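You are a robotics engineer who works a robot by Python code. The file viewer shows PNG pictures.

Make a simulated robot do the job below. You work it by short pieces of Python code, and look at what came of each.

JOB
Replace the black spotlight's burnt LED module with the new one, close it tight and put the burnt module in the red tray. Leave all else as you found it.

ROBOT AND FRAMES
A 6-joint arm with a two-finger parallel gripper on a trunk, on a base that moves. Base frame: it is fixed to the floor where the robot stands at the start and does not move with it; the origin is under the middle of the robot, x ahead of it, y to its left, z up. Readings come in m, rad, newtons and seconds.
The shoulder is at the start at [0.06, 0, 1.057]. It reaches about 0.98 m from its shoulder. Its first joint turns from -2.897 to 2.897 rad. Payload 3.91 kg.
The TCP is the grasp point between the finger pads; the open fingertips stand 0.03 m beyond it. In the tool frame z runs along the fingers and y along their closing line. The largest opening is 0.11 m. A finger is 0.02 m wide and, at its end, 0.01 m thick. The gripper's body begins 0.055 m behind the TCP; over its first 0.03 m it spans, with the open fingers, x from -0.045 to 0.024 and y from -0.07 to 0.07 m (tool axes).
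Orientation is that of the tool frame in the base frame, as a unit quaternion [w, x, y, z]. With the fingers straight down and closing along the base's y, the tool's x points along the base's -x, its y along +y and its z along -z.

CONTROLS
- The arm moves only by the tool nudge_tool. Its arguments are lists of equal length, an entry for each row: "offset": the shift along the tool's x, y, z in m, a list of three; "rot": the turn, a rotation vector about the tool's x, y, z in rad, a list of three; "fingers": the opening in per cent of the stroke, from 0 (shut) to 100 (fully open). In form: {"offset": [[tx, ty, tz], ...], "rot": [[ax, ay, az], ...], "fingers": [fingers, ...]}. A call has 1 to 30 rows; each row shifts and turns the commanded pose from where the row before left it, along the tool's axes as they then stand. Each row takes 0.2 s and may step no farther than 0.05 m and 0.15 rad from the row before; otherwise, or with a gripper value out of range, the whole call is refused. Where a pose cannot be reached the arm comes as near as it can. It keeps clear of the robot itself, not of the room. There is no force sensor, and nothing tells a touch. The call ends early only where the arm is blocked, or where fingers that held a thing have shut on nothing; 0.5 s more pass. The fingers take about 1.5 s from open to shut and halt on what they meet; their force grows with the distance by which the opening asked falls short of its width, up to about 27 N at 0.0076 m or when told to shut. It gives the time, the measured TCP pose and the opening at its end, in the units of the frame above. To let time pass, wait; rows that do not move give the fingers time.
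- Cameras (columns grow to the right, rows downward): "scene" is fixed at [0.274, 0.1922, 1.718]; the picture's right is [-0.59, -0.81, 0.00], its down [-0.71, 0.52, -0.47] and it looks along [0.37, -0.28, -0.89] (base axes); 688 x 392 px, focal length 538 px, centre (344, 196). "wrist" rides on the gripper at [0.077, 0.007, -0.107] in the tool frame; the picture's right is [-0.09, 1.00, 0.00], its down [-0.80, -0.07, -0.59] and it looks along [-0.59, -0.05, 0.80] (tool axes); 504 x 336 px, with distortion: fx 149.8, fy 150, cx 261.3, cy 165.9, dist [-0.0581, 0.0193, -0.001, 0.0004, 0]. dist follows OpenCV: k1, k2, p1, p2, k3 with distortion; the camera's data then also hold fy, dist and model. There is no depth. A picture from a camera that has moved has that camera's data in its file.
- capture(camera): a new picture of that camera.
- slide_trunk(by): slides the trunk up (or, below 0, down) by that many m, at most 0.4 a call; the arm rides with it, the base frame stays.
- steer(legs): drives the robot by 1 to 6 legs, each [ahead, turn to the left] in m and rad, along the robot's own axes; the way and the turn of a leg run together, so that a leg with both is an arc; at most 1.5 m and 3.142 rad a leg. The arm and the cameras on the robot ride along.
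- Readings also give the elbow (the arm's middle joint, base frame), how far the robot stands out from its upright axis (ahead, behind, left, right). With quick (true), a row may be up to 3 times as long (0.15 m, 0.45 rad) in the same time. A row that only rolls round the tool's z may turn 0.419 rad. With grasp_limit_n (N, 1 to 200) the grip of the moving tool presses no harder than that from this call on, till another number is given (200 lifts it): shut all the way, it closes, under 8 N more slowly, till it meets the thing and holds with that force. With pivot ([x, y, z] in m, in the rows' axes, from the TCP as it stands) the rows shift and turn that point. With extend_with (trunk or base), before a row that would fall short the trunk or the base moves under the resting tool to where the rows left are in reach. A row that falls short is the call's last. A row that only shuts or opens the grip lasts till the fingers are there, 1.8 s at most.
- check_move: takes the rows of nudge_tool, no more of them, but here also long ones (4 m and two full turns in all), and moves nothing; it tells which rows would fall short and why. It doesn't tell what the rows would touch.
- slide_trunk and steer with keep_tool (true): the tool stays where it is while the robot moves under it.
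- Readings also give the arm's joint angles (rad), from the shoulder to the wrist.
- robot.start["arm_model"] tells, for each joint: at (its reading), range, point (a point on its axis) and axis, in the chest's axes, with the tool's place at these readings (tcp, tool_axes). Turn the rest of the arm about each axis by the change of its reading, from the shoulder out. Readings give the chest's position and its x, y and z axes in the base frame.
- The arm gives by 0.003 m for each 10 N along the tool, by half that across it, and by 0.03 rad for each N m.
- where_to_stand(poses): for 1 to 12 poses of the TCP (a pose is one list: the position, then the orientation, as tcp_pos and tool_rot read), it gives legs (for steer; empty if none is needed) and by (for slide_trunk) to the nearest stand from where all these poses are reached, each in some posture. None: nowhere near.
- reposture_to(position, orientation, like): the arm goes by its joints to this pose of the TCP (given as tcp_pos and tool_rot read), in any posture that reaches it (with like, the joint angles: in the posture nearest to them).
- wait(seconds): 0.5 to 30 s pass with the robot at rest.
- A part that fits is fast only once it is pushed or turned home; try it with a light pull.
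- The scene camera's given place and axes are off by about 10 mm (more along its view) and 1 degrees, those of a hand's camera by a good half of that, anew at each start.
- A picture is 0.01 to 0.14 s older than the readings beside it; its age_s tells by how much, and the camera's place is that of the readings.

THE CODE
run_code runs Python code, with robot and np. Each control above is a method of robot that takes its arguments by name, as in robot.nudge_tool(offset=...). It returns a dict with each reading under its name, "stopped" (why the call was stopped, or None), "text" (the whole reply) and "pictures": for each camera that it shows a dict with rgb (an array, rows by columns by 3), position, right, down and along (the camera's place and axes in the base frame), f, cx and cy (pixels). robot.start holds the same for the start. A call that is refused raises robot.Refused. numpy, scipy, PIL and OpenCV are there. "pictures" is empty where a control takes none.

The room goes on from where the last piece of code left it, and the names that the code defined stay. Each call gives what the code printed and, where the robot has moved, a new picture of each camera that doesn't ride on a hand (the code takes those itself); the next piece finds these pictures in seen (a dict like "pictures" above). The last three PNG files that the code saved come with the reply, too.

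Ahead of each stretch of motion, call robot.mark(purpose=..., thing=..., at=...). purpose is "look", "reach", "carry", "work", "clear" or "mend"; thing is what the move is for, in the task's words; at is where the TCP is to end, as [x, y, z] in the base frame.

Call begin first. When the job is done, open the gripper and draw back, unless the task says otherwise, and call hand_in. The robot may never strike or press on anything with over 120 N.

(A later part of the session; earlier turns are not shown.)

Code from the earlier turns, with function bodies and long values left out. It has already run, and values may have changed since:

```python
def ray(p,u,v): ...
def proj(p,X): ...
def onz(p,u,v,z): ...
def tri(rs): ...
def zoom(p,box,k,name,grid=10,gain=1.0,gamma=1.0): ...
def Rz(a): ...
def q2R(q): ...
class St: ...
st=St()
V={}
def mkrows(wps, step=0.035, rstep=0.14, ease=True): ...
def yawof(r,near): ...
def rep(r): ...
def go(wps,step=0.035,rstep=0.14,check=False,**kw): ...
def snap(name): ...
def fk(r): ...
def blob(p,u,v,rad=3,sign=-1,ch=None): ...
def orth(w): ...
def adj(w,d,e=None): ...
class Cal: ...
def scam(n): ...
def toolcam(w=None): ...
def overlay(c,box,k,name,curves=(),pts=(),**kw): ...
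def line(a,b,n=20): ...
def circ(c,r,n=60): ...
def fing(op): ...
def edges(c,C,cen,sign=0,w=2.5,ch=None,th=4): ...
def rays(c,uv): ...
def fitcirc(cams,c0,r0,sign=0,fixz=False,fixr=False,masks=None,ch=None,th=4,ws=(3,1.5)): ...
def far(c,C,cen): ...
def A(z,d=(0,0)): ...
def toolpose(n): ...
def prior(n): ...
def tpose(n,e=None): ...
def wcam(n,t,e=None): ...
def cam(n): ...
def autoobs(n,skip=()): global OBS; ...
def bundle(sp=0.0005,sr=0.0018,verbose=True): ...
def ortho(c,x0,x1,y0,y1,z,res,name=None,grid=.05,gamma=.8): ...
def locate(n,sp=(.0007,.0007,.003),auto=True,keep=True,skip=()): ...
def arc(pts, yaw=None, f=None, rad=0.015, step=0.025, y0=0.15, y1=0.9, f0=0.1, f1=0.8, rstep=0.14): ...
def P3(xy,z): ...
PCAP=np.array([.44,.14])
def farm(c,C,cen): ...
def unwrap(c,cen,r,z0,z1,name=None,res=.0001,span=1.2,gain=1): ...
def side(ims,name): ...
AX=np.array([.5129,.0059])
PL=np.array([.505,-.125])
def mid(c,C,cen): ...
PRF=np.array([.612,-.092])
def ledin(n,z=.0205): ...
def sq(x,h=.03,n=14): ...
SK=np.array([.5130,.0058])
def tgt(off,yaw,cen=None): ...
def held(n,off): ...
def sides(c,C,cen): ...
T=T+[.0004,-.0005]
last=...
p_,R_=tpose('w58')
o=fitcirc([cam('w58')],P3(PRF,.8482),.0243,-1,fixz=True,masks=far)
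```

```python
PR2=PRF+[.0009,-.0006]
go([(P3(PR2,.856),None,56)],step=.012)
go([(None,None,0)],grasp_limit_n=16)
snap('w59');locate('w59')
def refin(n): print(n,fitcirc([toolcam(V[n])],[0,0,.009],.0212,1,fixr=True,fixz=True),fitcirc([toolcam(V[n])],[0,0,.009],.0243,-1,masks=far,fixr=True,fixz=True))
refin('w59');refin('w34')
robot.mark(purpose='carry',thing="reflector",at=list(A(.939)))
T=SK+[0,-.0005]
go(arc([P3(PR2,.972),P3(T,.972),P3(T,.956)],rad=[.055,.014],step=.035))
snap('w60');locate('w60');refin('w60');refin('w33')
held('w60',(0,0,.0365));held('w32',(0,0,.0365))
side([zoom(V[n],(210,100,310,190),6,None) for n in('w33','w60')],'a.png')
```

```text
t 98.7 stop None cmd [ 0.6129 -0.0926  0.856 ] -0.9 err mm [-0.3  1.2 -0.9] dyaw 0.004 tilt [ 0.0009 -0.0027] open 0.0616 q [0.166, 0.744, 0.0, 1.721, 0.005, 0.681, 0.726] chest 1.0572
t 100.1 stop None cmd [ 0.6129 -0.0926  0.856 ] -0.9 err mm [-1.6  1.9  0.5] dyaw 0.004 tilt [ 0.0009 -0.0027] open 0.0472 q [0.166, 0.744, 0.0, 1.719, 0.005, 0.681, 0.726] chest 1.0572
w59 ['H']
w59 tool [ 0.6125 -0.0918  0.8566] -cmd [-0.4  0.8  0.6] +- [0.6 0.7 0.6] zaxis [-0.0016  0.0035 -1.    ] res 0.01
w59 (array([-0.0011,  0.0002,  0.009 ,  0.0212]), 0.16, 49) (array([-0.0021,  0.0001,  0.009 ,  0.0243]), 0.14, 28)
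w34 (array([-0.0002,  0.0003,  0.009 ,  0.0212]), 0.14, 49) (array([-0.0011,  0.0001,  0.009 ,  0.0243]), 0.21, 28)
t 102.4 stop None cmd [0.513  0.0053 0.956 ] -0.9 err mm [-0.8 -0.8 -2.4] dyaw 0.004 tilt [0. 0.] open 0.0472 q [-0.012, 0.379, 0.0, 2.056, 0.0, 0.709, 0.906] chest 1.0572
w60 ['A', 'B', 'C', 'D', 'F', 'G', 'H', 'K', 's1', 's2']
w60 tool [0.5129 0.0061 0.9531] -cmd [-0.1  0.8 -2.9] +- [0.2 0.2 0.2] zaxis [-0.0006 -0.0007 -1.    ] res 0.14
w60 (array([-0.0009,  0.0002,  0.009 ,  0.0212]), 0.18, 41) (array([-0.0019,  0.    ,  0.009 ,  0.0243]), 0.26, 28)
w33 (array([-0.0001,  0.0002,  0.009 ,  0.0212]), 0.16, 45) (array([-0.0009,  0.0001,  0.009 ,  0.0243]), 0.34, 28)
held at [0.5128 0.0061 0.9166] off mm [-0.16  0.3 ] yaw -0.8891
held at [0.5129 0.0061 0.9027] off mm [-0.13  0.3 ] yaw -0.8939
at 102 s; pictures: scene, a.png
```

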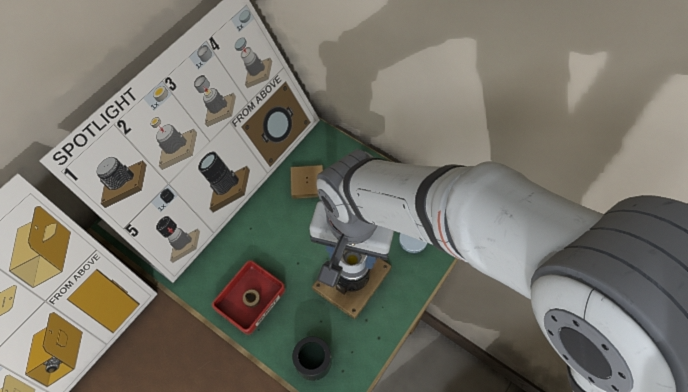

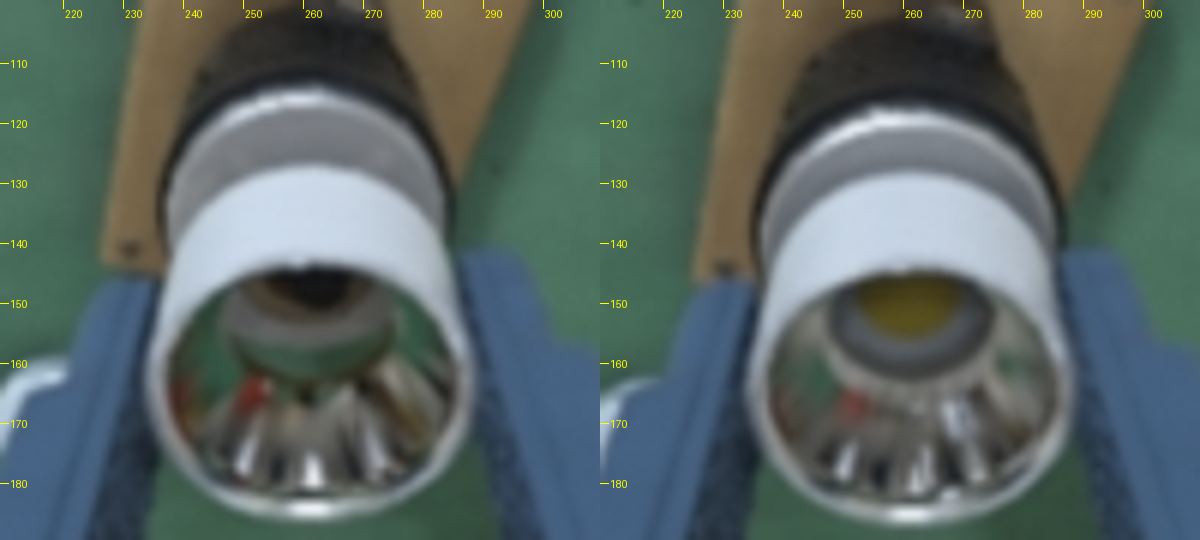

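```python
T=T+[-.0005,.0005]
go([(P3(T,.9545),None,0,.003),(P3(T,.947),None,0,.002)])
snap('w61');p_=locate('w61');refin('w61');held('w61',(-.0012,0,.0365));last='w61'
if p_[2]<.9485:
    go([(P3(T,.939),None,0,.003)])
    snap('w62');p_=locate('w62');refin('w62');held('w62',(-.0012,0,.0365));last='w62'
side([zoom(V[n],(210,100,310,190),6,None) for n in('w32',last)],'a.png')
```

```text
t 103.9 stop None cmd [0.5125 0.0058 0.947 ] -0.9 err mm [-1.4 -0.6 -1.1] dyaw 0.004 tilt [-0.0009 -0.0018] open 0.0472 q [-0.01, 0.387, 0.0, 2.065, 0.005, 0.686, 0.902] chest 1.0572
w61 ['A', 'B', 'C', 'D', 'F', 'G', 'H', 'K', 's1', 's2']
w61 tool [0.5116 0.0059 0.9471] -cmd [-0.9  0.1  0.1] +- [0.2 0.2 0.2] zaxis [ 0.0022  0.0021 -1.    ] res 0.16
w61 (array([-0.0009,  0.0002,  0.009 ,  0.0212]), 0.22, 43) (array([-0.002 ,  0.0001,  0.009 ,  0.0243]), 0.24, 28)
held at [0.5125 0.005  0.9106] off mm [-0.53 -0.77] yaw -0.8894
t 104.6 stop None cmd [0.5125 0.0058 0.939 ] -0.9 err mm [-0.4  0.1  0.1] dyaw 0.004 tilt [0. 0.] open 0.0472 q [-0.012, 0.403, 0.0, 2.066, 0.002, 0.672, 0.906] chest 1.0573
w62 ['A', 'B', 'C', 'D', 'F', 'G', 'K', 's1', 's2']
w62 tool [0.5116 0.006  0.9394] -cmd [-0.9  0.2  0.4] +- [0.2 0.2 0.2] zaxis [-0.0001  0.0006 -1.    ] res 0.38
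w62 (array([-0.0009,  0.0001,  0.009 ,  0.0212]), 0.23, 39) (array([-0.0019,  0.0001,  0.009 ,  0.0243]), 0.25, 28)
held at [0.5124 0.0051 0.9029] off mm [-0.63 -0.69] yaw -0.8893
at 105 s; pictures: scene, a.png
```

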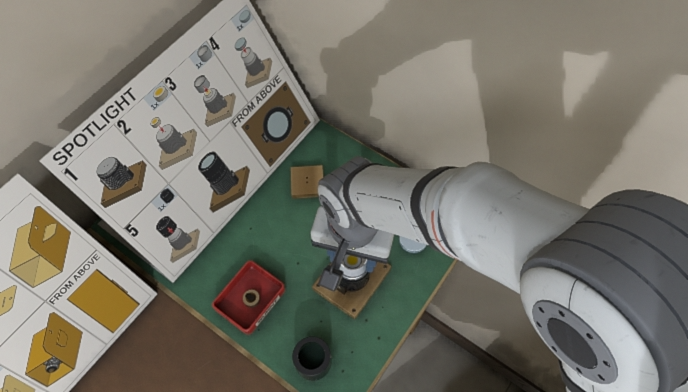

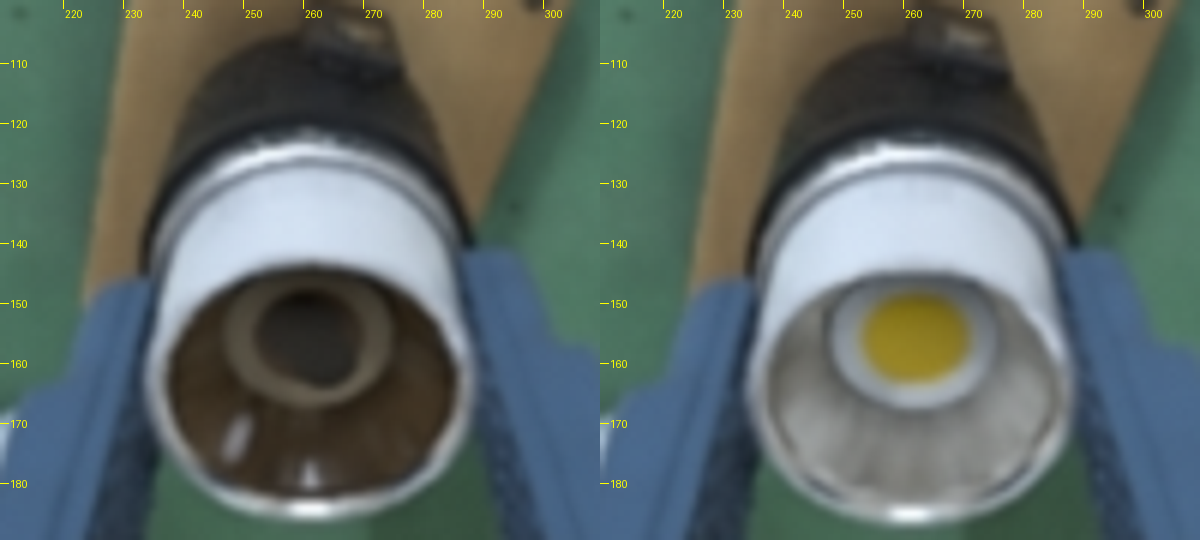

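```python
T=T+[.0007,.0006]
go([(P3(T,.939),None,0,.003),(P3(T,.9375),None,0,.002)])
snap('w63');p_=locate('w63');refin('w63');held('w63',(-.0012,0,.0365))
```

```text
t 105.2 stop None cmd [0.5132 0.0064 0.9375] -0.9 err mm [-1.  -0.4  1.6] dyaw 0.0049 tilt [0. 0.] open 0.0472 q [-0.014, 0.405, 0.0, 2.065, 0.0, 0.674, 0.908] chest 1.0569
w63 ['A', 'B', 'C', 'D', 'F', 'G', 'K', 's1', 's2']
w63 tool [0.5116 0.0059 0.9394] -cmd [-1.6 -0.5  1.9] +- [0.2 0.2 0.2] zaxis [-0.      0.0012 -1.    ] res 0.26
w63 (array([-0.0009,  0.0001,  0.009 ,  0.0212]), 0.23, 39) (array([-0.0019,  0.0001,  0.009 ,  0.0243]), 0.25, 28)
held at [0.5123 0.0051 0.9029] off mm [-0.67 -0.75] yaw -0.8896
at 105 s; pictures: scene
```

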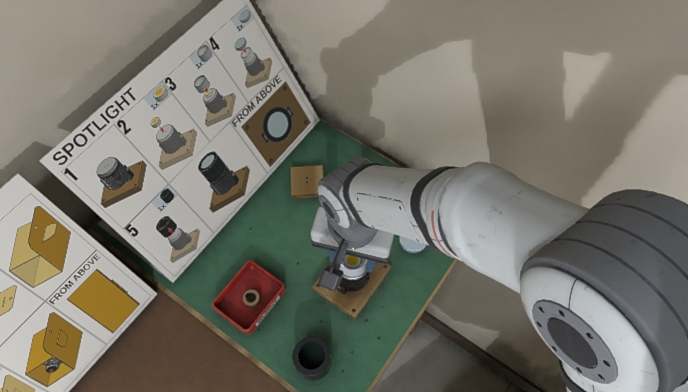

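```python
go([(P3(T,.9402),None,0,.003)])
snap('w64');p_=locate('w64');refin('w64');held('w64',(-.0012,0,.0365))
```

```text
t 105.9 stop None cmd [0.5132 0.0064 0.9402] -0.9 err mm [-2.8 -0.1 -0.5] dyaw 0.004 tilt [0. 0.] open 0.0472 q [-0.014, 0.403, 0.0, 2.065, 0.0, 0.674, 0.909] chest 1.0578
w64 ['A', 'B', 'C', 'D', 'F', 'G', 'J', 'K', 's1', 's2']
w64 tool [0.5121 0.0067 0.9393] -cmd [-1.1  0.3 -0.9] +- [0.2 0.2 0.2] zaxis [ 0.0003  0.0009 -1.    ] res 0.31
w64 (array([-0.0009,  0.0001,  0.009 ,  0.0212]), 0.28, 39) (array([-0.0019,  0.0001,  0.009 ,  0.0243]), 0.26, 28)
held at [0.5129 0.0058 0.9028] off mm [-0.12 -0.02] yaw -0.8898
at 106 s; pictures: scene
```

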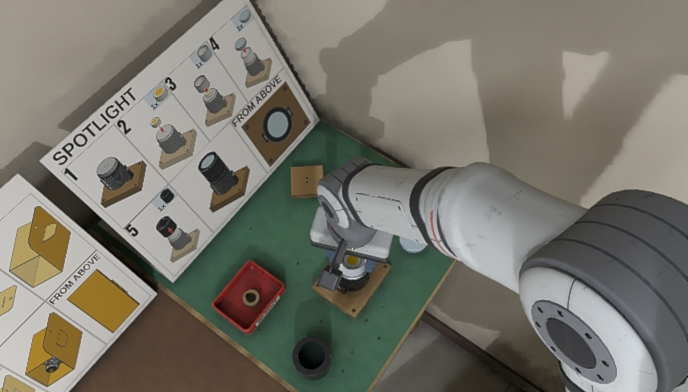

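```python
robot.mark(purpose='clear',thing="reflector",at=list(P3(T,.975)))
go([(None,None,57)])
robot.mark(purpose='reach',thing="lens",at=list(P3(PL,.857)))
go(arc([P3(T,.98),P3(PL,.98),P3(PL,.876)],rad=[.013,.05],step=.035))
snap('w65');locate('w65')
p_,R_=tpose('w65')
o=fitcirc([cam('w65')],P3(PL,.834),.025,-1,fixz=True,masks=far);print(o,o[0][:2]-p_[:2])
print('refl',fitcirc([scam('w65')],A(.9309),.0243,-1,fixz=True,fixr=True,masks=far),'before',fitcirc([scam('w29')],A(.9309),.0243,-1,fixz=True,fixr=True,masks=far))
overlay(cam('w65'),(200,90,320,195),9,'a.png',[circ(o[0][:3],o[0][3])])
side([zoom(V[n]['scene'],(320,230,385,300),9,None) for n in('w29','w65')],'b.png')
```

```text
t 106.4 stop None cmd [0.5132 0.0064 0.9402] -0.9 err mm [-1.   0.6 -0.9] dyaw 0.004 tilt [0. 0.] open 0.0622 q [-0.016, 0.405, 0.0, 2.063, 0.002, 0.674, 0.909] chest 1.0579
t 108.9 stop None cmd [ 0.505 -0.125  0.876] -0.9 err mm [-1.2 -0.2 -0.7] dyaw 0.0049 tilt [0. 0.] open 0.0622 q [0.274, 0.548, 0.0, 2.058, 0.0, 0.538, 0.62] chest 1.058
w65 []
(array([ 0.5055, -0.1255,  0.834 ,  0.0251]), 0.02, 28) [ 0.0006 -0.0007]
refl (array([0.5137, 0.0061, 0.9309, 0.0243]), 0.02, 29) before (array([0.513 , 0.0057, 0.9309, 0.0243]), 0.03, 29)
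at 109 s; pictures: scene, a.png, b.png
```

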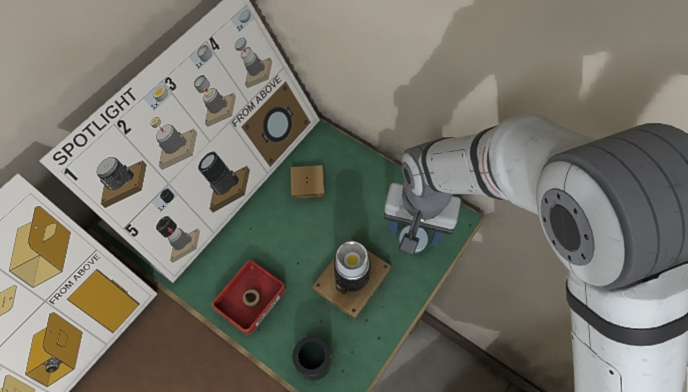

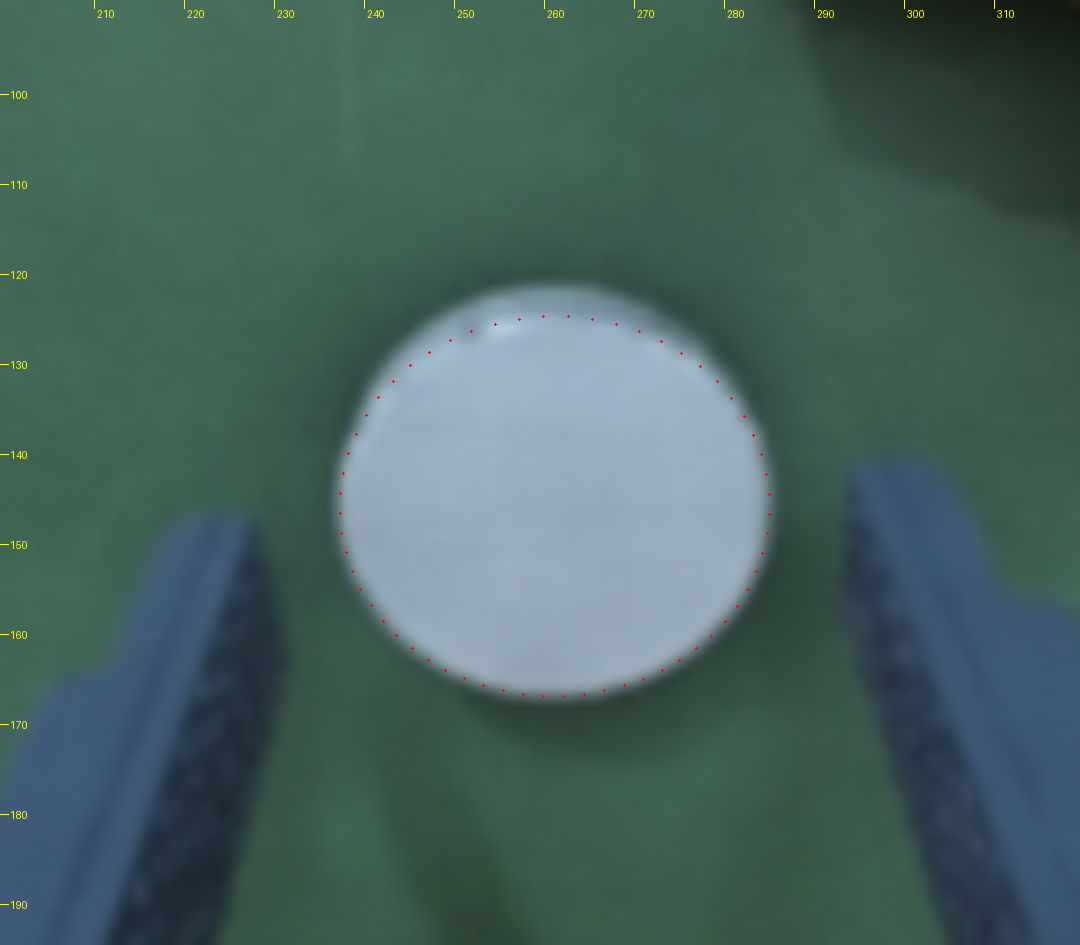

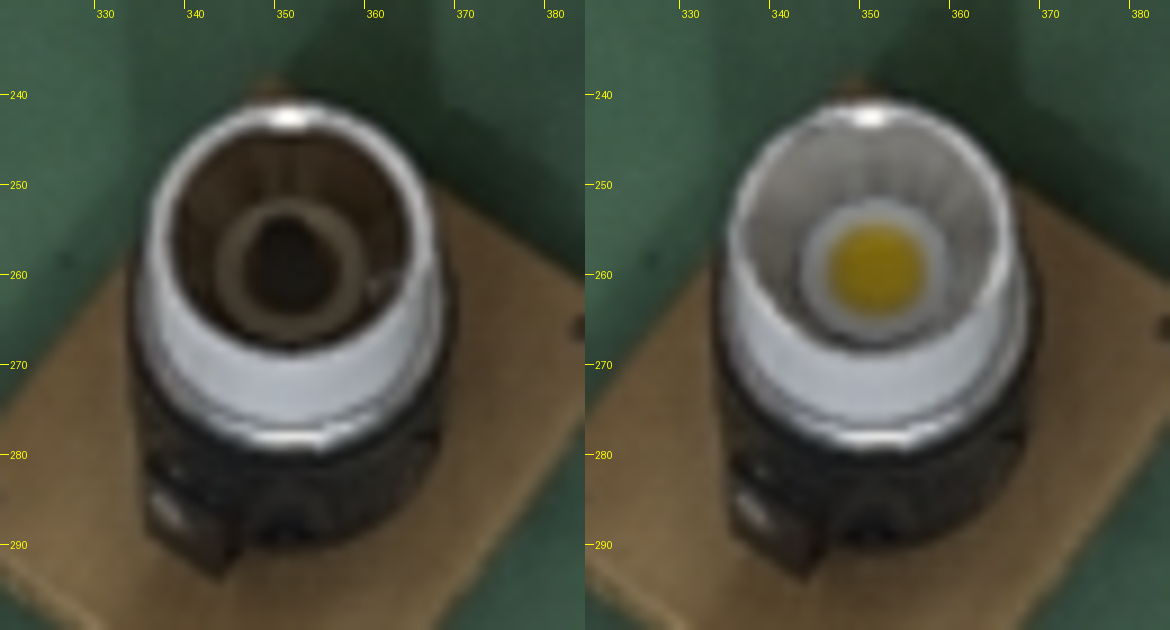

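```python
PL2=PL+[.0004,-.0003]
go([(P3(PL2,.8565),None,57)],step=.01)
go([(None,None,0)],grasp_limit_n=16)
snap('w66');locate('w66')
def lensin(n): print(n,fitcirc([toolcam(V[n])],[0,0,.023],.025,-1,masks=far,fixr=True,fixz=True))
lensin('w66');lensin('w25');lensin('w28');print(tpose('w66')[0],tpose('w28')[0])
robot.mark(purpose='carry',thing="lens",at=list(A(.9625)))
T=SK+[.0006,.0003]
go(arc([P3(PL2,.99),P3(T,.99),P3(T,.974)],rad=[.05,.014],step=.035))
snap('w67');locate('w67');lensin('w67')
held('w67',(0,0,.035));held('w25',(0,0,.035))
side([zoom(V[n],(210,100,310,190),6,None) for n in('w26','w67')],'a.png')
side([zoom(V[n],(380,0,504,130),5,None) for n in('w28','w66')],'b.png')
```

```text
t 109.6 stop None cmd [ 0.5054 -0.1253  0.8565] -0.9 err mm [ 1.2 -0.1 -2.4] dyaw 0.004 tilt [ 0.0009 -0.0027] open 0.0622 q [0.276, 0.592, 0.0, 2.056, 0.0, 0.494, 0.62] chest 1.058
t 110.8 stop None cmd [ 0.5054 -0.1253  0.8565] -0.9 err mm [ 0.3 -1.  -1.2] dyaw 0.0049 tilt [0. 0.] open 0.0487 q [0.276, 0.59, 0.0, 2.058, 0.0, 0.496, 0.62] chest 1.058
w66 ['H']
w66 tool [ 0.5058 -0.1255  0.8556] -cmd [ 0.4 -0.2 -0.9] +- [0.4 0.7 0.7] zaxis [-0.0012  0.0009 -1.    ] res 0.01
w66 (array([-0.0014,  0.    ,  0.023 ,  0.025 ]), 0.09, 28)
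w25 (array([-0.    ,  0.0003,  0.023 ,  0.025 ]), 0.11, 28)
w28 (array([-0.0002,  0.0002,  0.023 ,  0.025 ]), 0.05, 28)
[ 0.5058 -0.1255  0.8556] [ 0.5052 -0.1253  0.857 ]
t 113.3 stop None cmd [0.5136 0.0061 0.974 ] -0.9 err mm [-2.2  0.   0.5] dyaw 0.0049 tilt [0. 0.] open 0.0487 q [-0.014, 0.34, 0.0, 2.04, 0.0, 0.761, 0.908] chest 1.058
w67 ['A', 'B', 'C', 'D', 'F', 'G', 'H', 'J', 'K', 's1', 's2']
w67 tool [0.5118 0.0068 0.974 ] -cmd [-1.8  0.7 -0. ] +- [0.3 0.2 0.2] zaxis [-0.0013  0.0003 -1.    ] res 0.18
w67 (array([-0.0012,  0.    ,  0.023 ,  0.025 ]), 0.11, 28)
held at [0.5118 0.0068 0.939 ] off mm [-1.23  0.96] yaw -0.8889
held at [0.5129 0.0062 0.9278] off mm [-0.05  0.42] yaw -0.8932
at 113 s; pictures: scene, a.png, b.png
```

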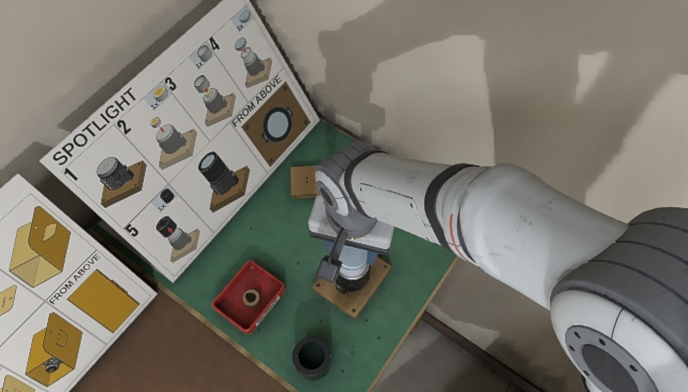

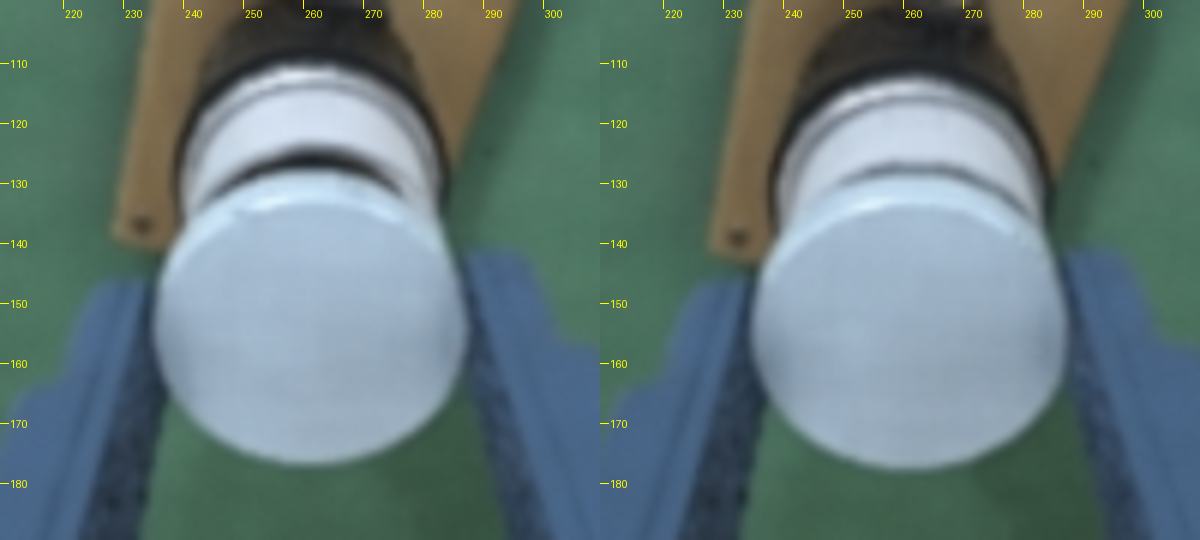

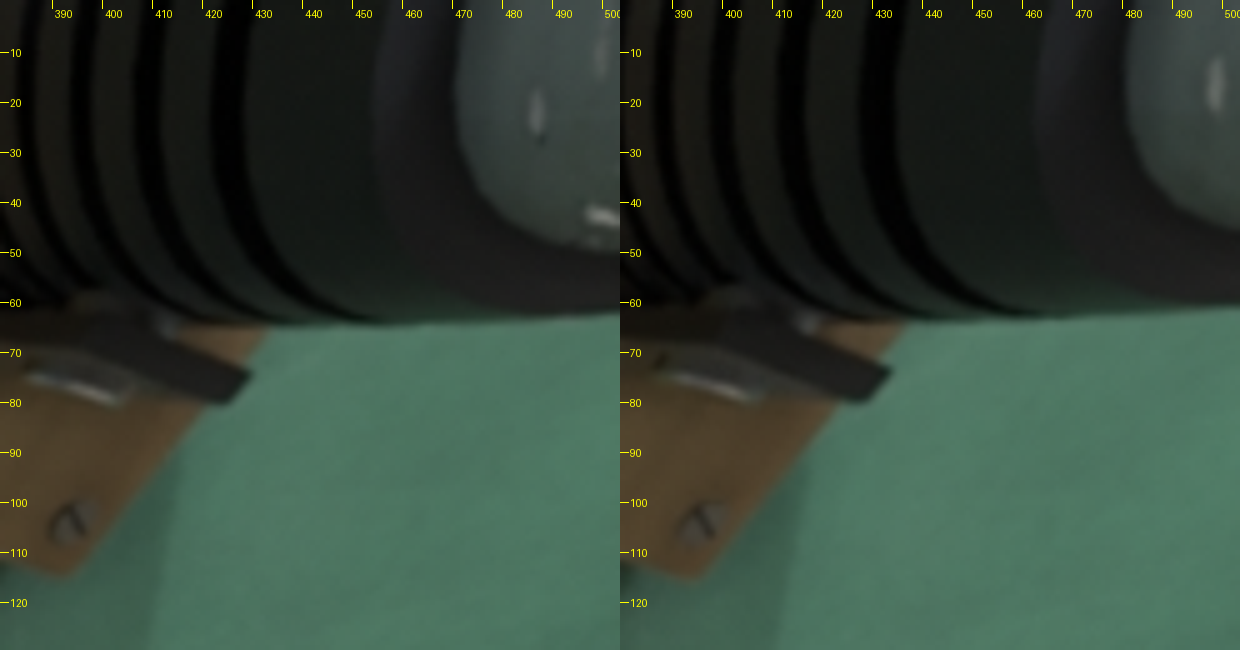

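```python
T=T+[.0014,-.0006]
go([(P3(T,.9668),None,0,.003)])
snap('w68');locate('w68');lensin('w68')
X=held('w68',(0,0,.035))
```

```text
t 114.3 stop None cmd [0.515  0.0055 0.9668] -0.9 err mm [-0.9  0.1 -1.3] dyaw 0.0049 tilt [0. 0.] open 0.0487 q [-0.014, 0.358, 0.0, 2.04, 0.0, 0.744, 0.908] chest 1.058
w68 ['A', 'B', 'C', 'D', 'F', 'G', 'H', 'J', 'K', 's1', 's2']
w68 tool [0.5138 0.0064 0.9666] -cmd [-1.2  0.9 -0.2] +- [0.2 0.2 0.2] zaxis [-0.0003  0.0009 -1.    ] res 0.15
w68 (array([-0.0012,  0.    ,  0.023 ,  0.025 ]), 0.09, 28)
held at [0.5137 0.0064 0.9316] off mm [0.74 0.61] yaw -0.8887
at 114 s; pictures: scene
```

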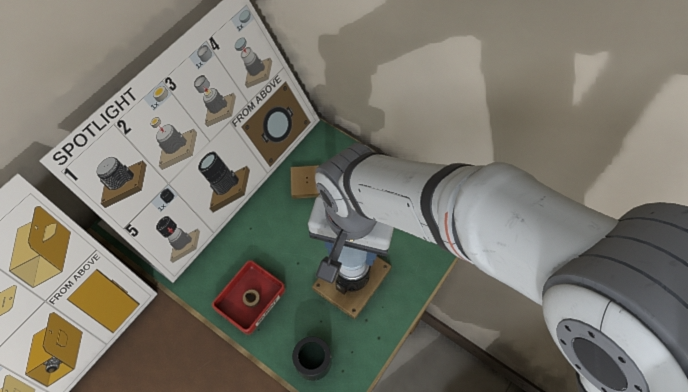

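```python
T2=T+[-.0009,-.0007]
go([(P3(T+[-.0002,-.0002],.9638),None,0,.0016),(P3(T2,.9626),None,0,.0016)])
snap('w69');locate('w69');lensin('w69')
X=held('w69',(0,0,.035))
side([zoom(V[n],(210,100,310,190),6,None) for n in('w25','w69')],'a.png')
```

```text
t 115.1 stop None cmd [0.5141 0.0048 0.9626] -0.9 err mm [-0.7  1.9  0. ] dyaw 0.0049 tilt [ 0.0018 -0.0009] open 0.0487 q [-0.012, 0.365, 0.0, 2.046, 0.0, 0.733, 0.906] chest 1.058
w69 ['A', 'B', 'C', 'D', 'F', 'G', 'J', 'K', 's1', 's2']
w69 tool [0.5132 0.0056 0.9625] -cmd [-0.9  0.8 -0.1] +- [0.2 0.2 0.2] zaxis [-0.0009  0.0006 -1.    ] res 0.11
w69 (array([-0.0013,  0.    ,  0.023 ,  0.025 ]), 0.1, 28)
held at [0.5132 0.0057 0.9275] off mm [ 0.2  -0.14] yaw -0.889
at 115 s; pictures: scene, a.png
```

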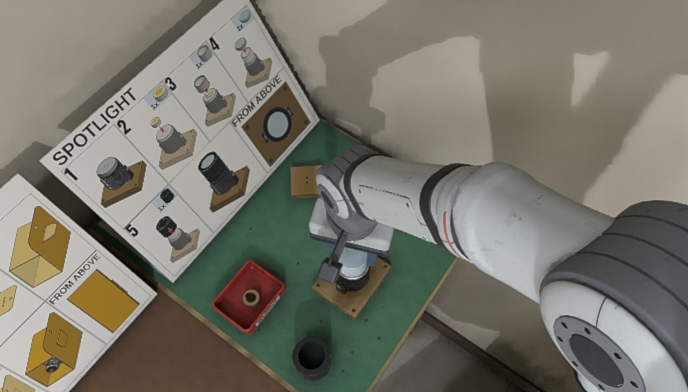

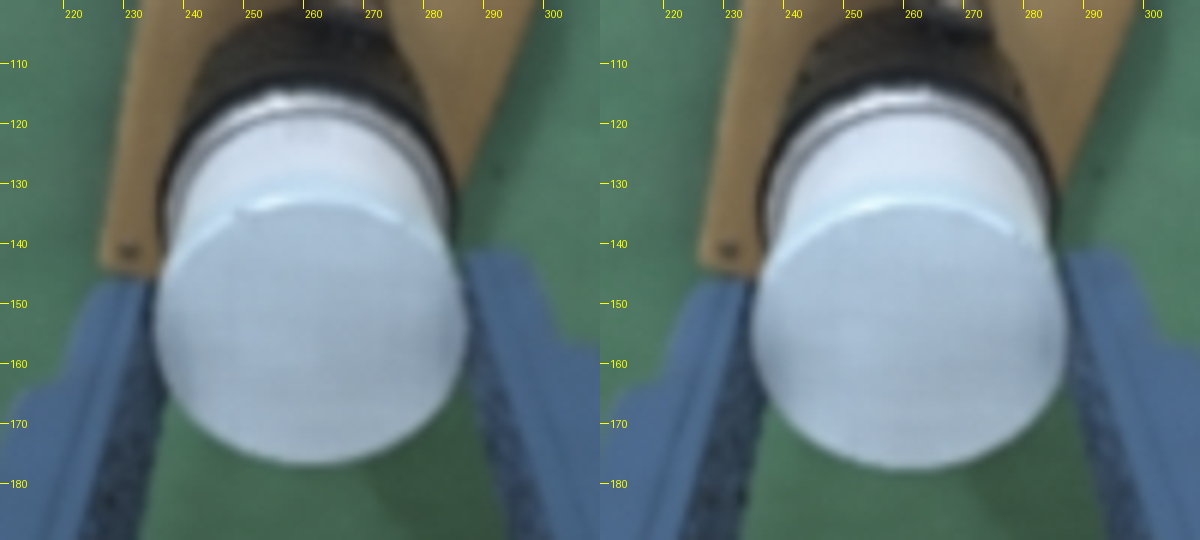

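```python
go([(P3(T2,.9595),None,0,.0016)])
snap('w70');p_=locate('w70');lensin('w70');held('w70',(0,0,.035))
if p_[2]<.9622:
    robot.mark(purpose='clear',thing="lens",at=list(P3(T2,.985)))
    go([(P3(T2,.9608),None,66)])
    robot.mark(purpose='reach',thing="spotlight's cap",at=list(P3(PCAP,.861)))
    go(arc([P3(T2,.988),P3(PCAP,.988),P3(PCAP,.906)],yaw=.2,y0=.15,y1=.85,rad=[.013,.05],step=.035))
    snap('w71');locate('w71')
    p_,R_=tpose('w71')
    o=fitcirc([cam('w71')],P3(PCAP,.8675),.0295,1,fixz=True,masks=far,th=2);print(o,o[0][:2]-p_[:2])
    print('lens',fitcirc([scam('w71')],A(.9392),.025,-1,fixz=True,fixr=True,masks=far),'before',fitcirc([scam('w20')],A(.9392),.025,-1,fixz=True,fixr=True,masks=far))
    overlay(cam('w71'),(0,0,504,230),3,'a.png',[circ(o[0][:3],o[0][3])],grid=20)
    side([zoom(V[n]['scene'],(320,230,385,300),9,None) for n in('w20','w71')],'b.png')
```

```text
t 115.6 stop None cmd [0.5141 0.0048 0.9595] -0.9 err mm [-1.  -0.2  2.6] dyaw 0.0049 tilt [0. 0.] open 0.0487 q [-0.01, 0.367, 0.0, 2.047, 0.0, 0.73, 0.906] chest 1.0581
w70 ['A', 'B', 'C', 'D', 'F', 'G', 'K', 's1', 's2']
w70 tool [0.5129 0.0051 0.9611] -cmd [-1.2  0.3  1.6] +- [0.2 0.2 0.2] zaxis [-0.0007  0.0007 -1.    ] res 0.11
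w70 (array([-0.0013,  0.    ,  0.023 ,  0.025 ]), 0.1, 28)
held at [0.5129 0.0051 0.9261] off mm [-0.11 -0.7 ] yaw -0.8888
t 116.4 stop None cmd [0.5141 0.0048 0.9608] -0.9 err mm [-0.6 -0.3 -1.9] dyaw 0.0049 tilt [0. 0.] open 0.0727 q [-0.01, 0.368, 0.0, 2.047, 0.0, 0.726, 0.904] chest 1.0579
t 119.2 stop None cmd [0.44  0.14  0.906] 0.2 err mm [-0.8 -1.2  0. ] dyaw 0.0043 tilt [-0.0002  0.002 ] open 0.0727 q [-0.354, 0.391, 0.0, 2.232, -0.005, 0.52, 0.155] chest 1.058
w71 ['A', 'B', 'D', 'E', 'K', 's1']
w71 tool [0.4391 0.139  0.9054] -cmd [-0.9 -1.  -0.6] +- [0.2 0.2 0.4] zaxis [-0.0007 -0.0033 -1.    ] res 0.11
(array([0.4381, 0.1384, 0.8675, 0.0296]), 0.07, 28) [-0.0009 -0.0006]
lens (array([0.5131, 0.0049, 0.9392, 0.025 ]), 0.04, 29) before (array([0.5129, 0.0056, 0.9392, 0.025 ]), 0.09, 29)
at 119 s; pictures: scene, a.png, b.png
```

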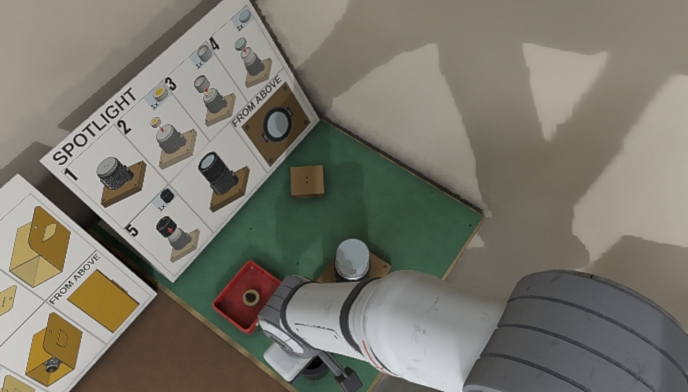

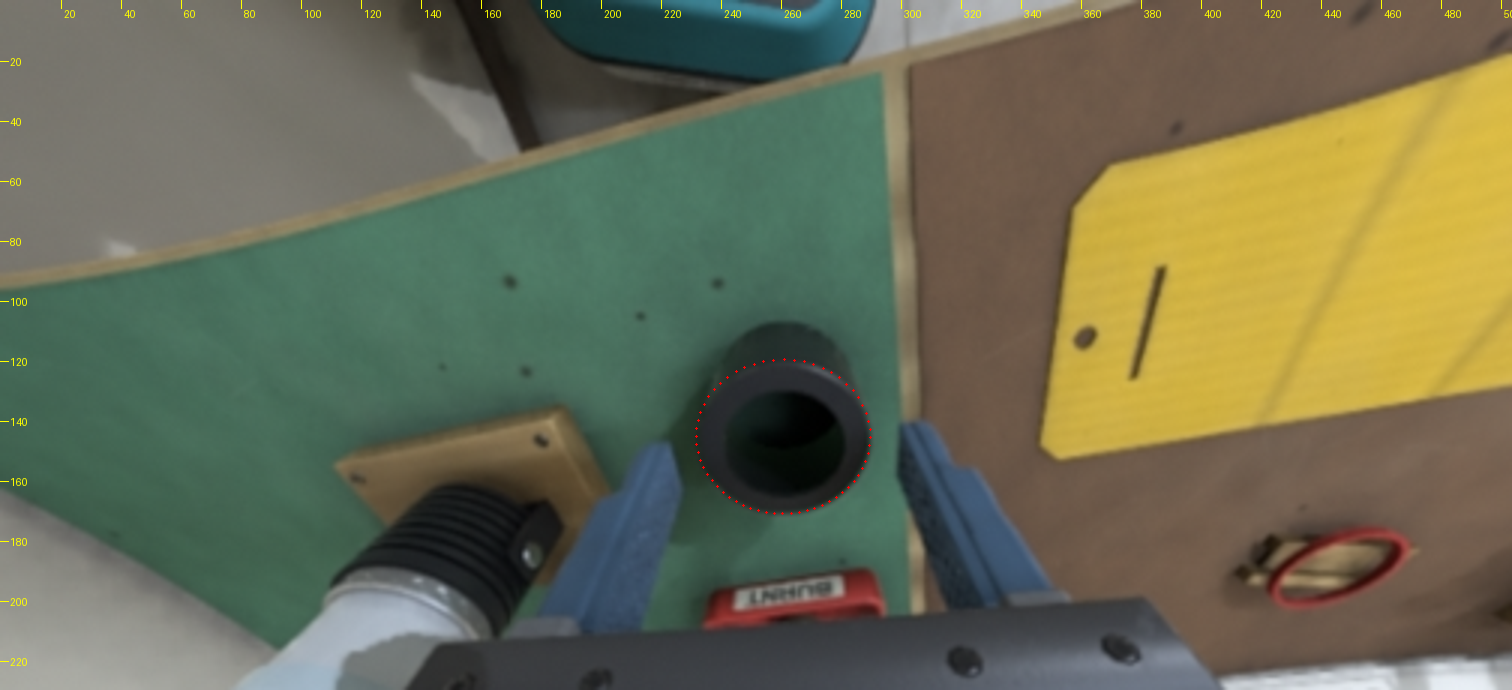

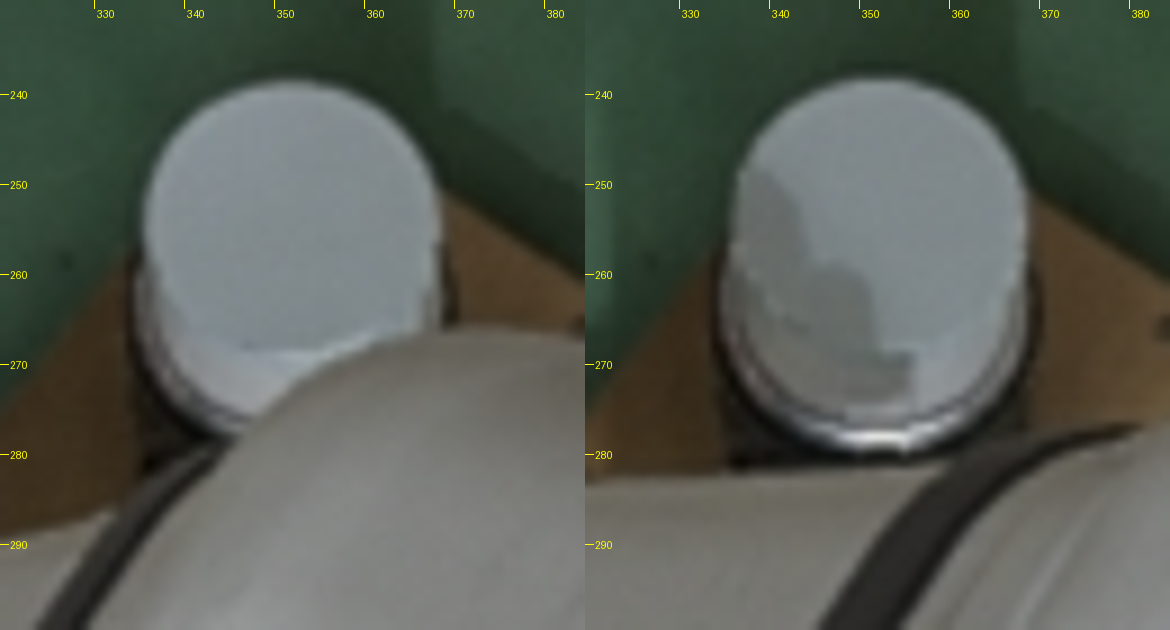

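```python
PC2=PCAP+[-.0009,-.0006]
go(arc([P3(PC2,.861)],step=.018))
go([(None,None,0)],grasp_limit_n=200)
snap('w72');locate('w72')
def capin(n,z=-.0066): 
    o=fitcirc([toolcam(V[n])],[0,0,z],.0295,1,masks=far,th=2,fixr=True,fixz=True);print(n,o,fitcirc([toolcam(V[n])],[0,0,z],.0295,1,masks=far,th=2,fixr=True));return o[0]
capin('w72');capin('w19');capin('w18')
robot.mark(purpose='carry',thing="spotlight's cap",at=list(A(.941)))
T=SK+[.0005,.0002]
go(arc([P3(PC2,1.004),P3(T,1.004),P3(T,.988)],rad=[.055,.014],step=.035))
snap('w73');locate('w73');x=capin('w73')
held('w73',(x[0],x[1],.041))
x=capin('w18');held('w18',(x[0],x[1],.041))
zoom(V['w73'],(200,90,320,210),8,'a.png')
```

```text
t 120.4 stop None cmd [0.4391 0.1394 0.861 ] 0.2 err mm [-1.7  0.6 -0.4] dyaw 0.0023 tilt [0.0018 0.0022] open 0.0727 q [-0.356, 0.497, 0.0, 2.243, -0.007, 0.403, 0.159] chest 1.058
t 121.6 stop None cmd [0.4391 0.1394 0.861 ] 0.2 err mm [-1.3  0.6 -0.8] dyaw 0.0023 tilt [0.0018 0.0022] open 0.0592 q [-0.354, 0.497, 0.0, 2.243, -0.007, 0.403, 0.159] chest 1.058
w72 ['A', 'B', 'D', 'E', 'K', 's1']
w72 tool [0.4386 0.1386 0.8586] -cmd [-0.5 -0.8 -2.4] +- [0.2 0.1 0.4] zaxis [-0.0003 -0.0046 -1.    ] res 0.46
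w72 (array([-0.0023, -0.0001, -0.0066,  0.0295]), 0.11, 26) (array([-0.0003,  0.0001, -0.0082,  0.0295]), 0.15, 28)
w19 (array([-0.0007,  0.0002, -0.0066,  0.0295]), 0.24, 27) (array([-0.0007,  0.0002, -0.0065,  0.0295]), 0.22, 27)
w18 (array([-0.0007,  0.0002, -0.0066,  0.0295]), 0.13, 27) (array([-0.0004,  0.0002, -0.0068,  0.0295]), 0.14, 27)
t 124.3 stop None cmd [0.5135 0.006  0.988 ] 0.2 err mm [-2.2 -0.4 -0.5] dyaw 0.0023 tilt [0.0018 0.0022] open 0.0592 q [-0.014, 0.319, 0.0, 2.028, -0.005, 0.794, -0.187] chest 1.058
w73 ['A', 'B', 'C', 'D', 'E', 'H', 'I', 'K', 's1', 's3']
w73 tool [0.5124 0.0058 0.987 ] -cmd [-1.1 -0.2 -1. ] +- [0.3 0.2 0.3] zaxis [-0.002  -0.0022 -1.    ] res 0.29
w73 (array([-0.0023, -0.    , -0.0066,  0.0295]), 0.11, 26) (array([-0.0006,  0.0001, -0.008 ,  0.0295]), 0.16, 28)
held at [0.5146 0.0062 0.946 ] off mm [1.59 0.38] yaw 0.2065
w18 (array([-0.0007,  0.0002, -0.0066,  0.0295]), 0.13, 27) (array([-0.0004,  0.0002, -0.0068,  0.0295]), 0.14, 27)
held at [0.513  0.0061 0.9086] off mm [0.01 0.26] yaw -0.9042
at 124 s; pictures: scene, a.png
```

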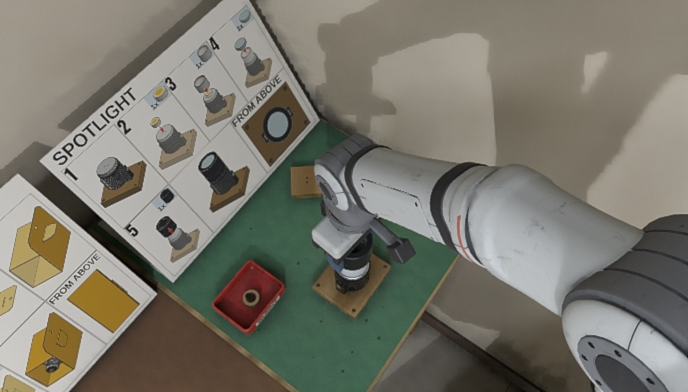

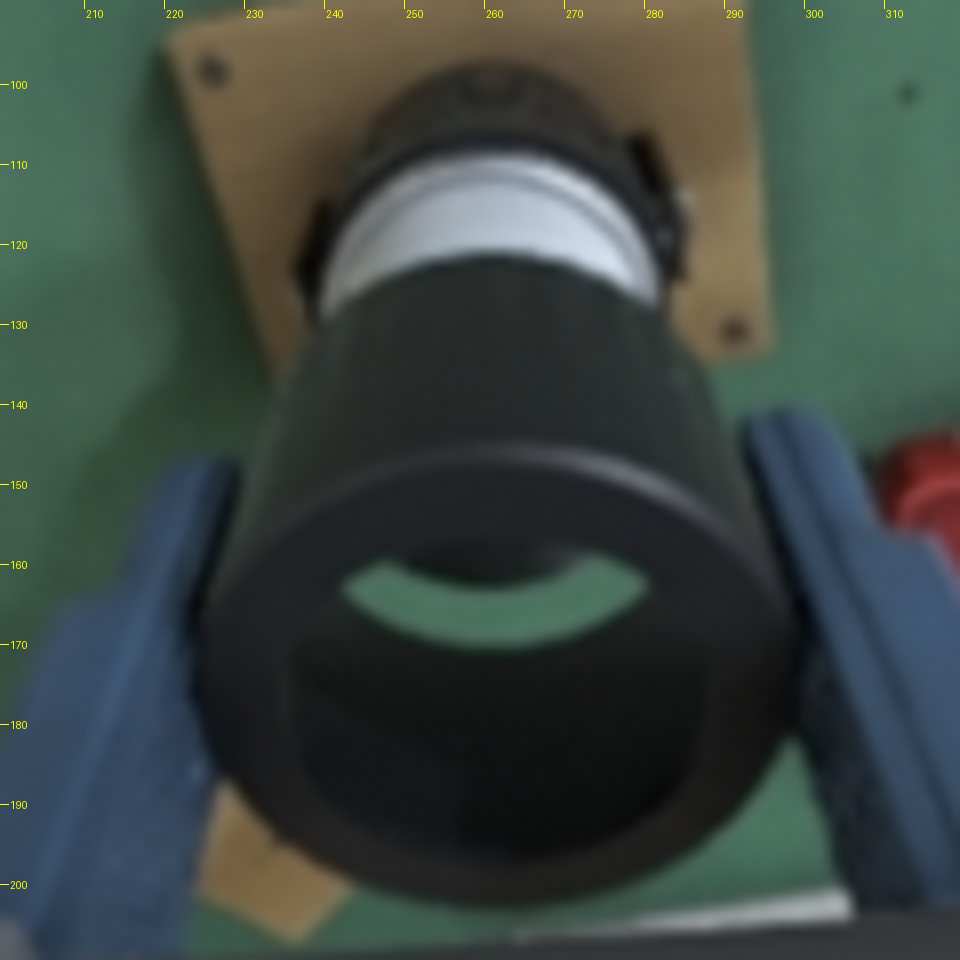

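```python
CO=(-.0004,.0001,.039)
T=T+[.0002,0]
go([(P3(T,.975),None,0,.004)])
snap('w74');p_=locate('w74');capin('w74',-.0082);X=held('w74',CO);last='w74'
if p_[2]-st.p[2]<.0012:
    T=T-np.clip(X[:2]-AX,-.001,.001)*.7
    go([(P3(T,.945),None,0,.006)])
    snap('w75');p_=locate('w75');capin('w75',-.0082);X=held('w75',CO);last='w75'
zoom(V[last],(200,90,320,210),8,'a.png')
```

```text
t 125.4 stop None cmd [0.5137 0.006  0.975 ] 0.2 err mm [-1.  -0.8  0. ] dyaw 0.0023 tilt [0.0018 0.0022] open 0.0592 q [-0.016, 0.342, 0.0, 2.039, -0.005, 0.761, -0.183] chest 1.058
w74 ['A', 'B', 'C', 'D', 'E', 'H', 'I', 'K', 's1', 's3']
w74 tool [0.5126 0.0062 0.9737] -cmd [-1.1  0.2 -1.3] +- [0.3 0.2 0.2] zaxis [-0.0018 -0.0039 -1.    ] res 0.27
w74 (array([-0.0003,  0.0001, -0.0082,  0.0295]), 0.13, 28) (array([-0.0006,  0.0001, -0.0079,  0.0295]), 0.15, 28)
held at [0.5129 0.0062 0.9347] off mm [-0.1   0.39] yaw 0.2065
t 127.0 stop None cmd [0.5137 0.0058 0.945 ] 0.2 err mm [-1.4  1.2 -0.5] dyaw 0.0023 tilt [0.0018 0.0022] open 0.0592 q [-0.016, 0.394, 0.0, 2.061, -0.005, 0.688, -0.183] chest 1.058
w75 ['A', 'B', 'C', 'D', 'E', 'H', 'I', 'K', 's1', 's3']
w75 tool [0.5125 0.0065 0.9443] -cmd [-1.2  0.8 -0.7] +- [0.2 0.2 0.2] zaxis [-0.0017 -0.0054 -1.    ] res 0.58
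w75 (array([-0.0003, -0.    , -0.0082,  0.0295]), 0.16, 28) (array([-0.0004, -0.    , -0.0081,  0.0295]), 0.16, 28)
held at [0.5128 0.0065 0.9053] off mm [-0.18  0.72] yaw 0.2061
at 127 s; pictures: scene, a.png
```

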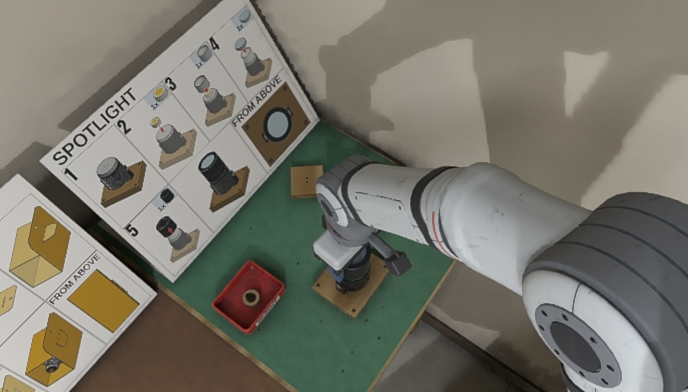

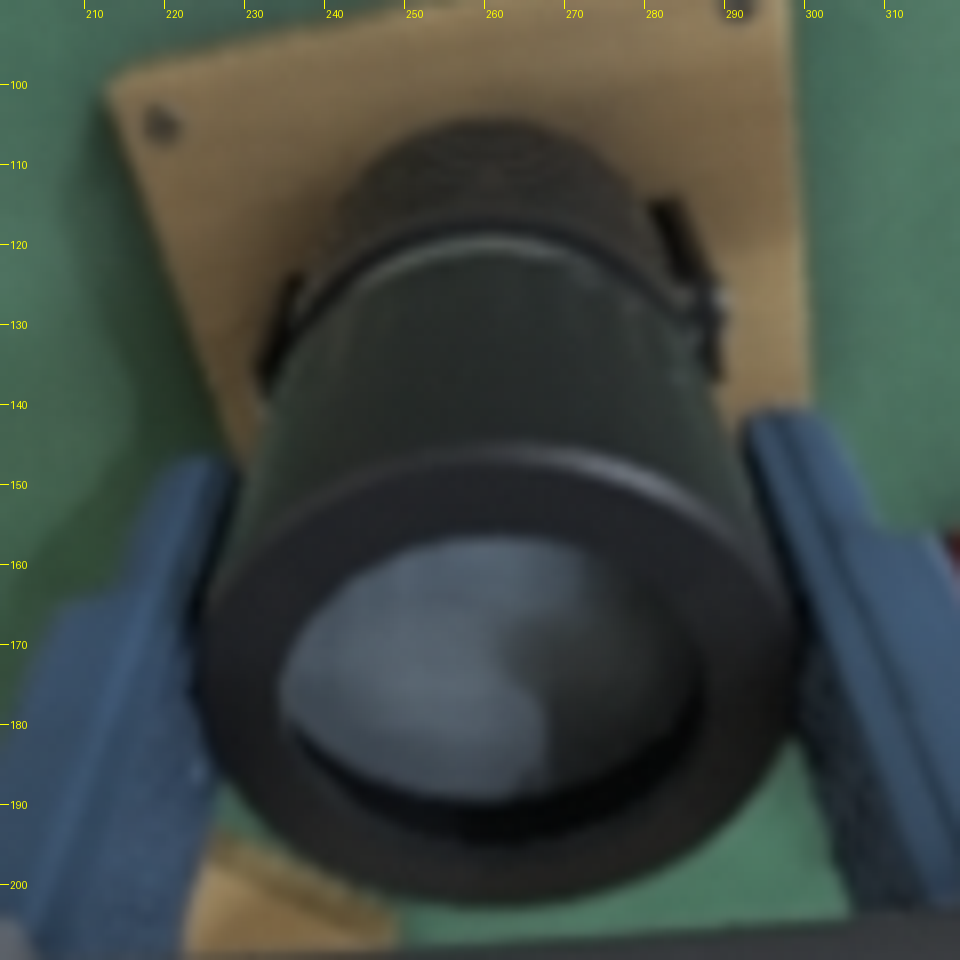

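```python
T=T+[0,-.0006]
robot.mark(purpose='work',thing="spotlight's cap (screw on)",at=list(A(.936)))
go([(P3(T,.938),None,0,.002)])
snap('w76');p_=locate('w76');capin('w76',-.0082);X=held('w76',CO);last='w76'
if p_[2]<.941:
    go([(P3(T,.9373),-2.9,0)],rstep=.25)
    snap('w77');p_=locate('w77');capin('w77',-.0082);X=held('w77',CO);last='w77'
side([zoom(V[n],(210,95,310,205),6,None,gamma=.7) for n in('w16',last)],'a.png')
```

```text
t 128.0 stop None cmd [0.5137 0.0052 0.938 ] 0.2 err mm [-1.5  0.8  2.9] dyaw 0.0023 tilt [0. 0.] open 0.0592 q [-0.014, 0.403, 0.0, 2.063, -0.003, 0.677, -0.185] chest 1.0582
w76 ['A', 'B', 'C', 'D', 'E', 'H', 'I', 'K', 's1', 's3']
w76 tool [0.5121 0.0058 0.9405] -cmd [-1.6  0.6  2.5] +- [0.2 0.2 0.2] zaxis [-0.0011 -0.0038 -1.    ] res 0.39
w76 (array([-0.0001,  0.0001, -0.0082,  0.0295]), 0.25, 27) (array([-0.0005,  0.0001, -0.0079,  0.0295]), 0.22, 27)
held at [0.5124 0.0058 0.9015] off mm [-0.55  0.03] yaw 0.2064
t 131.0 stop None cmd [0.5137 0.0052 0.9373] -2.9 err mm [-1.5  0.9  2.3] dyaw 0.0091 tilt [-0.0017 -0.0022] open 0.0592 q [-0.012, 0.403, 0.0, 2.063, 0.005, 0.674, 2.899] chest 1.0579
w77 ['C', 'E', 'F', 'J', 's2', 's4']
w77 tool [0.513  0.0059 0.9397] -cmd [-0.7  0.7  2.4] +- [0.2 0.2 0.4] zaxis [ 0.0012  0.003  -1.    ] res 1.81
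w77 (array([-0.0001,  0.0001, -0.0082,  0.0295]), 0.16, 21) (array([ 0.    ,  0.    , -0.0083,  0.0295]), 0.21, 21)
held at [0.5127 0.0058 0.9007] off mm [-0.26  0.02] yaw -2.8743
at 131 s; pictures: scene, a.png
```

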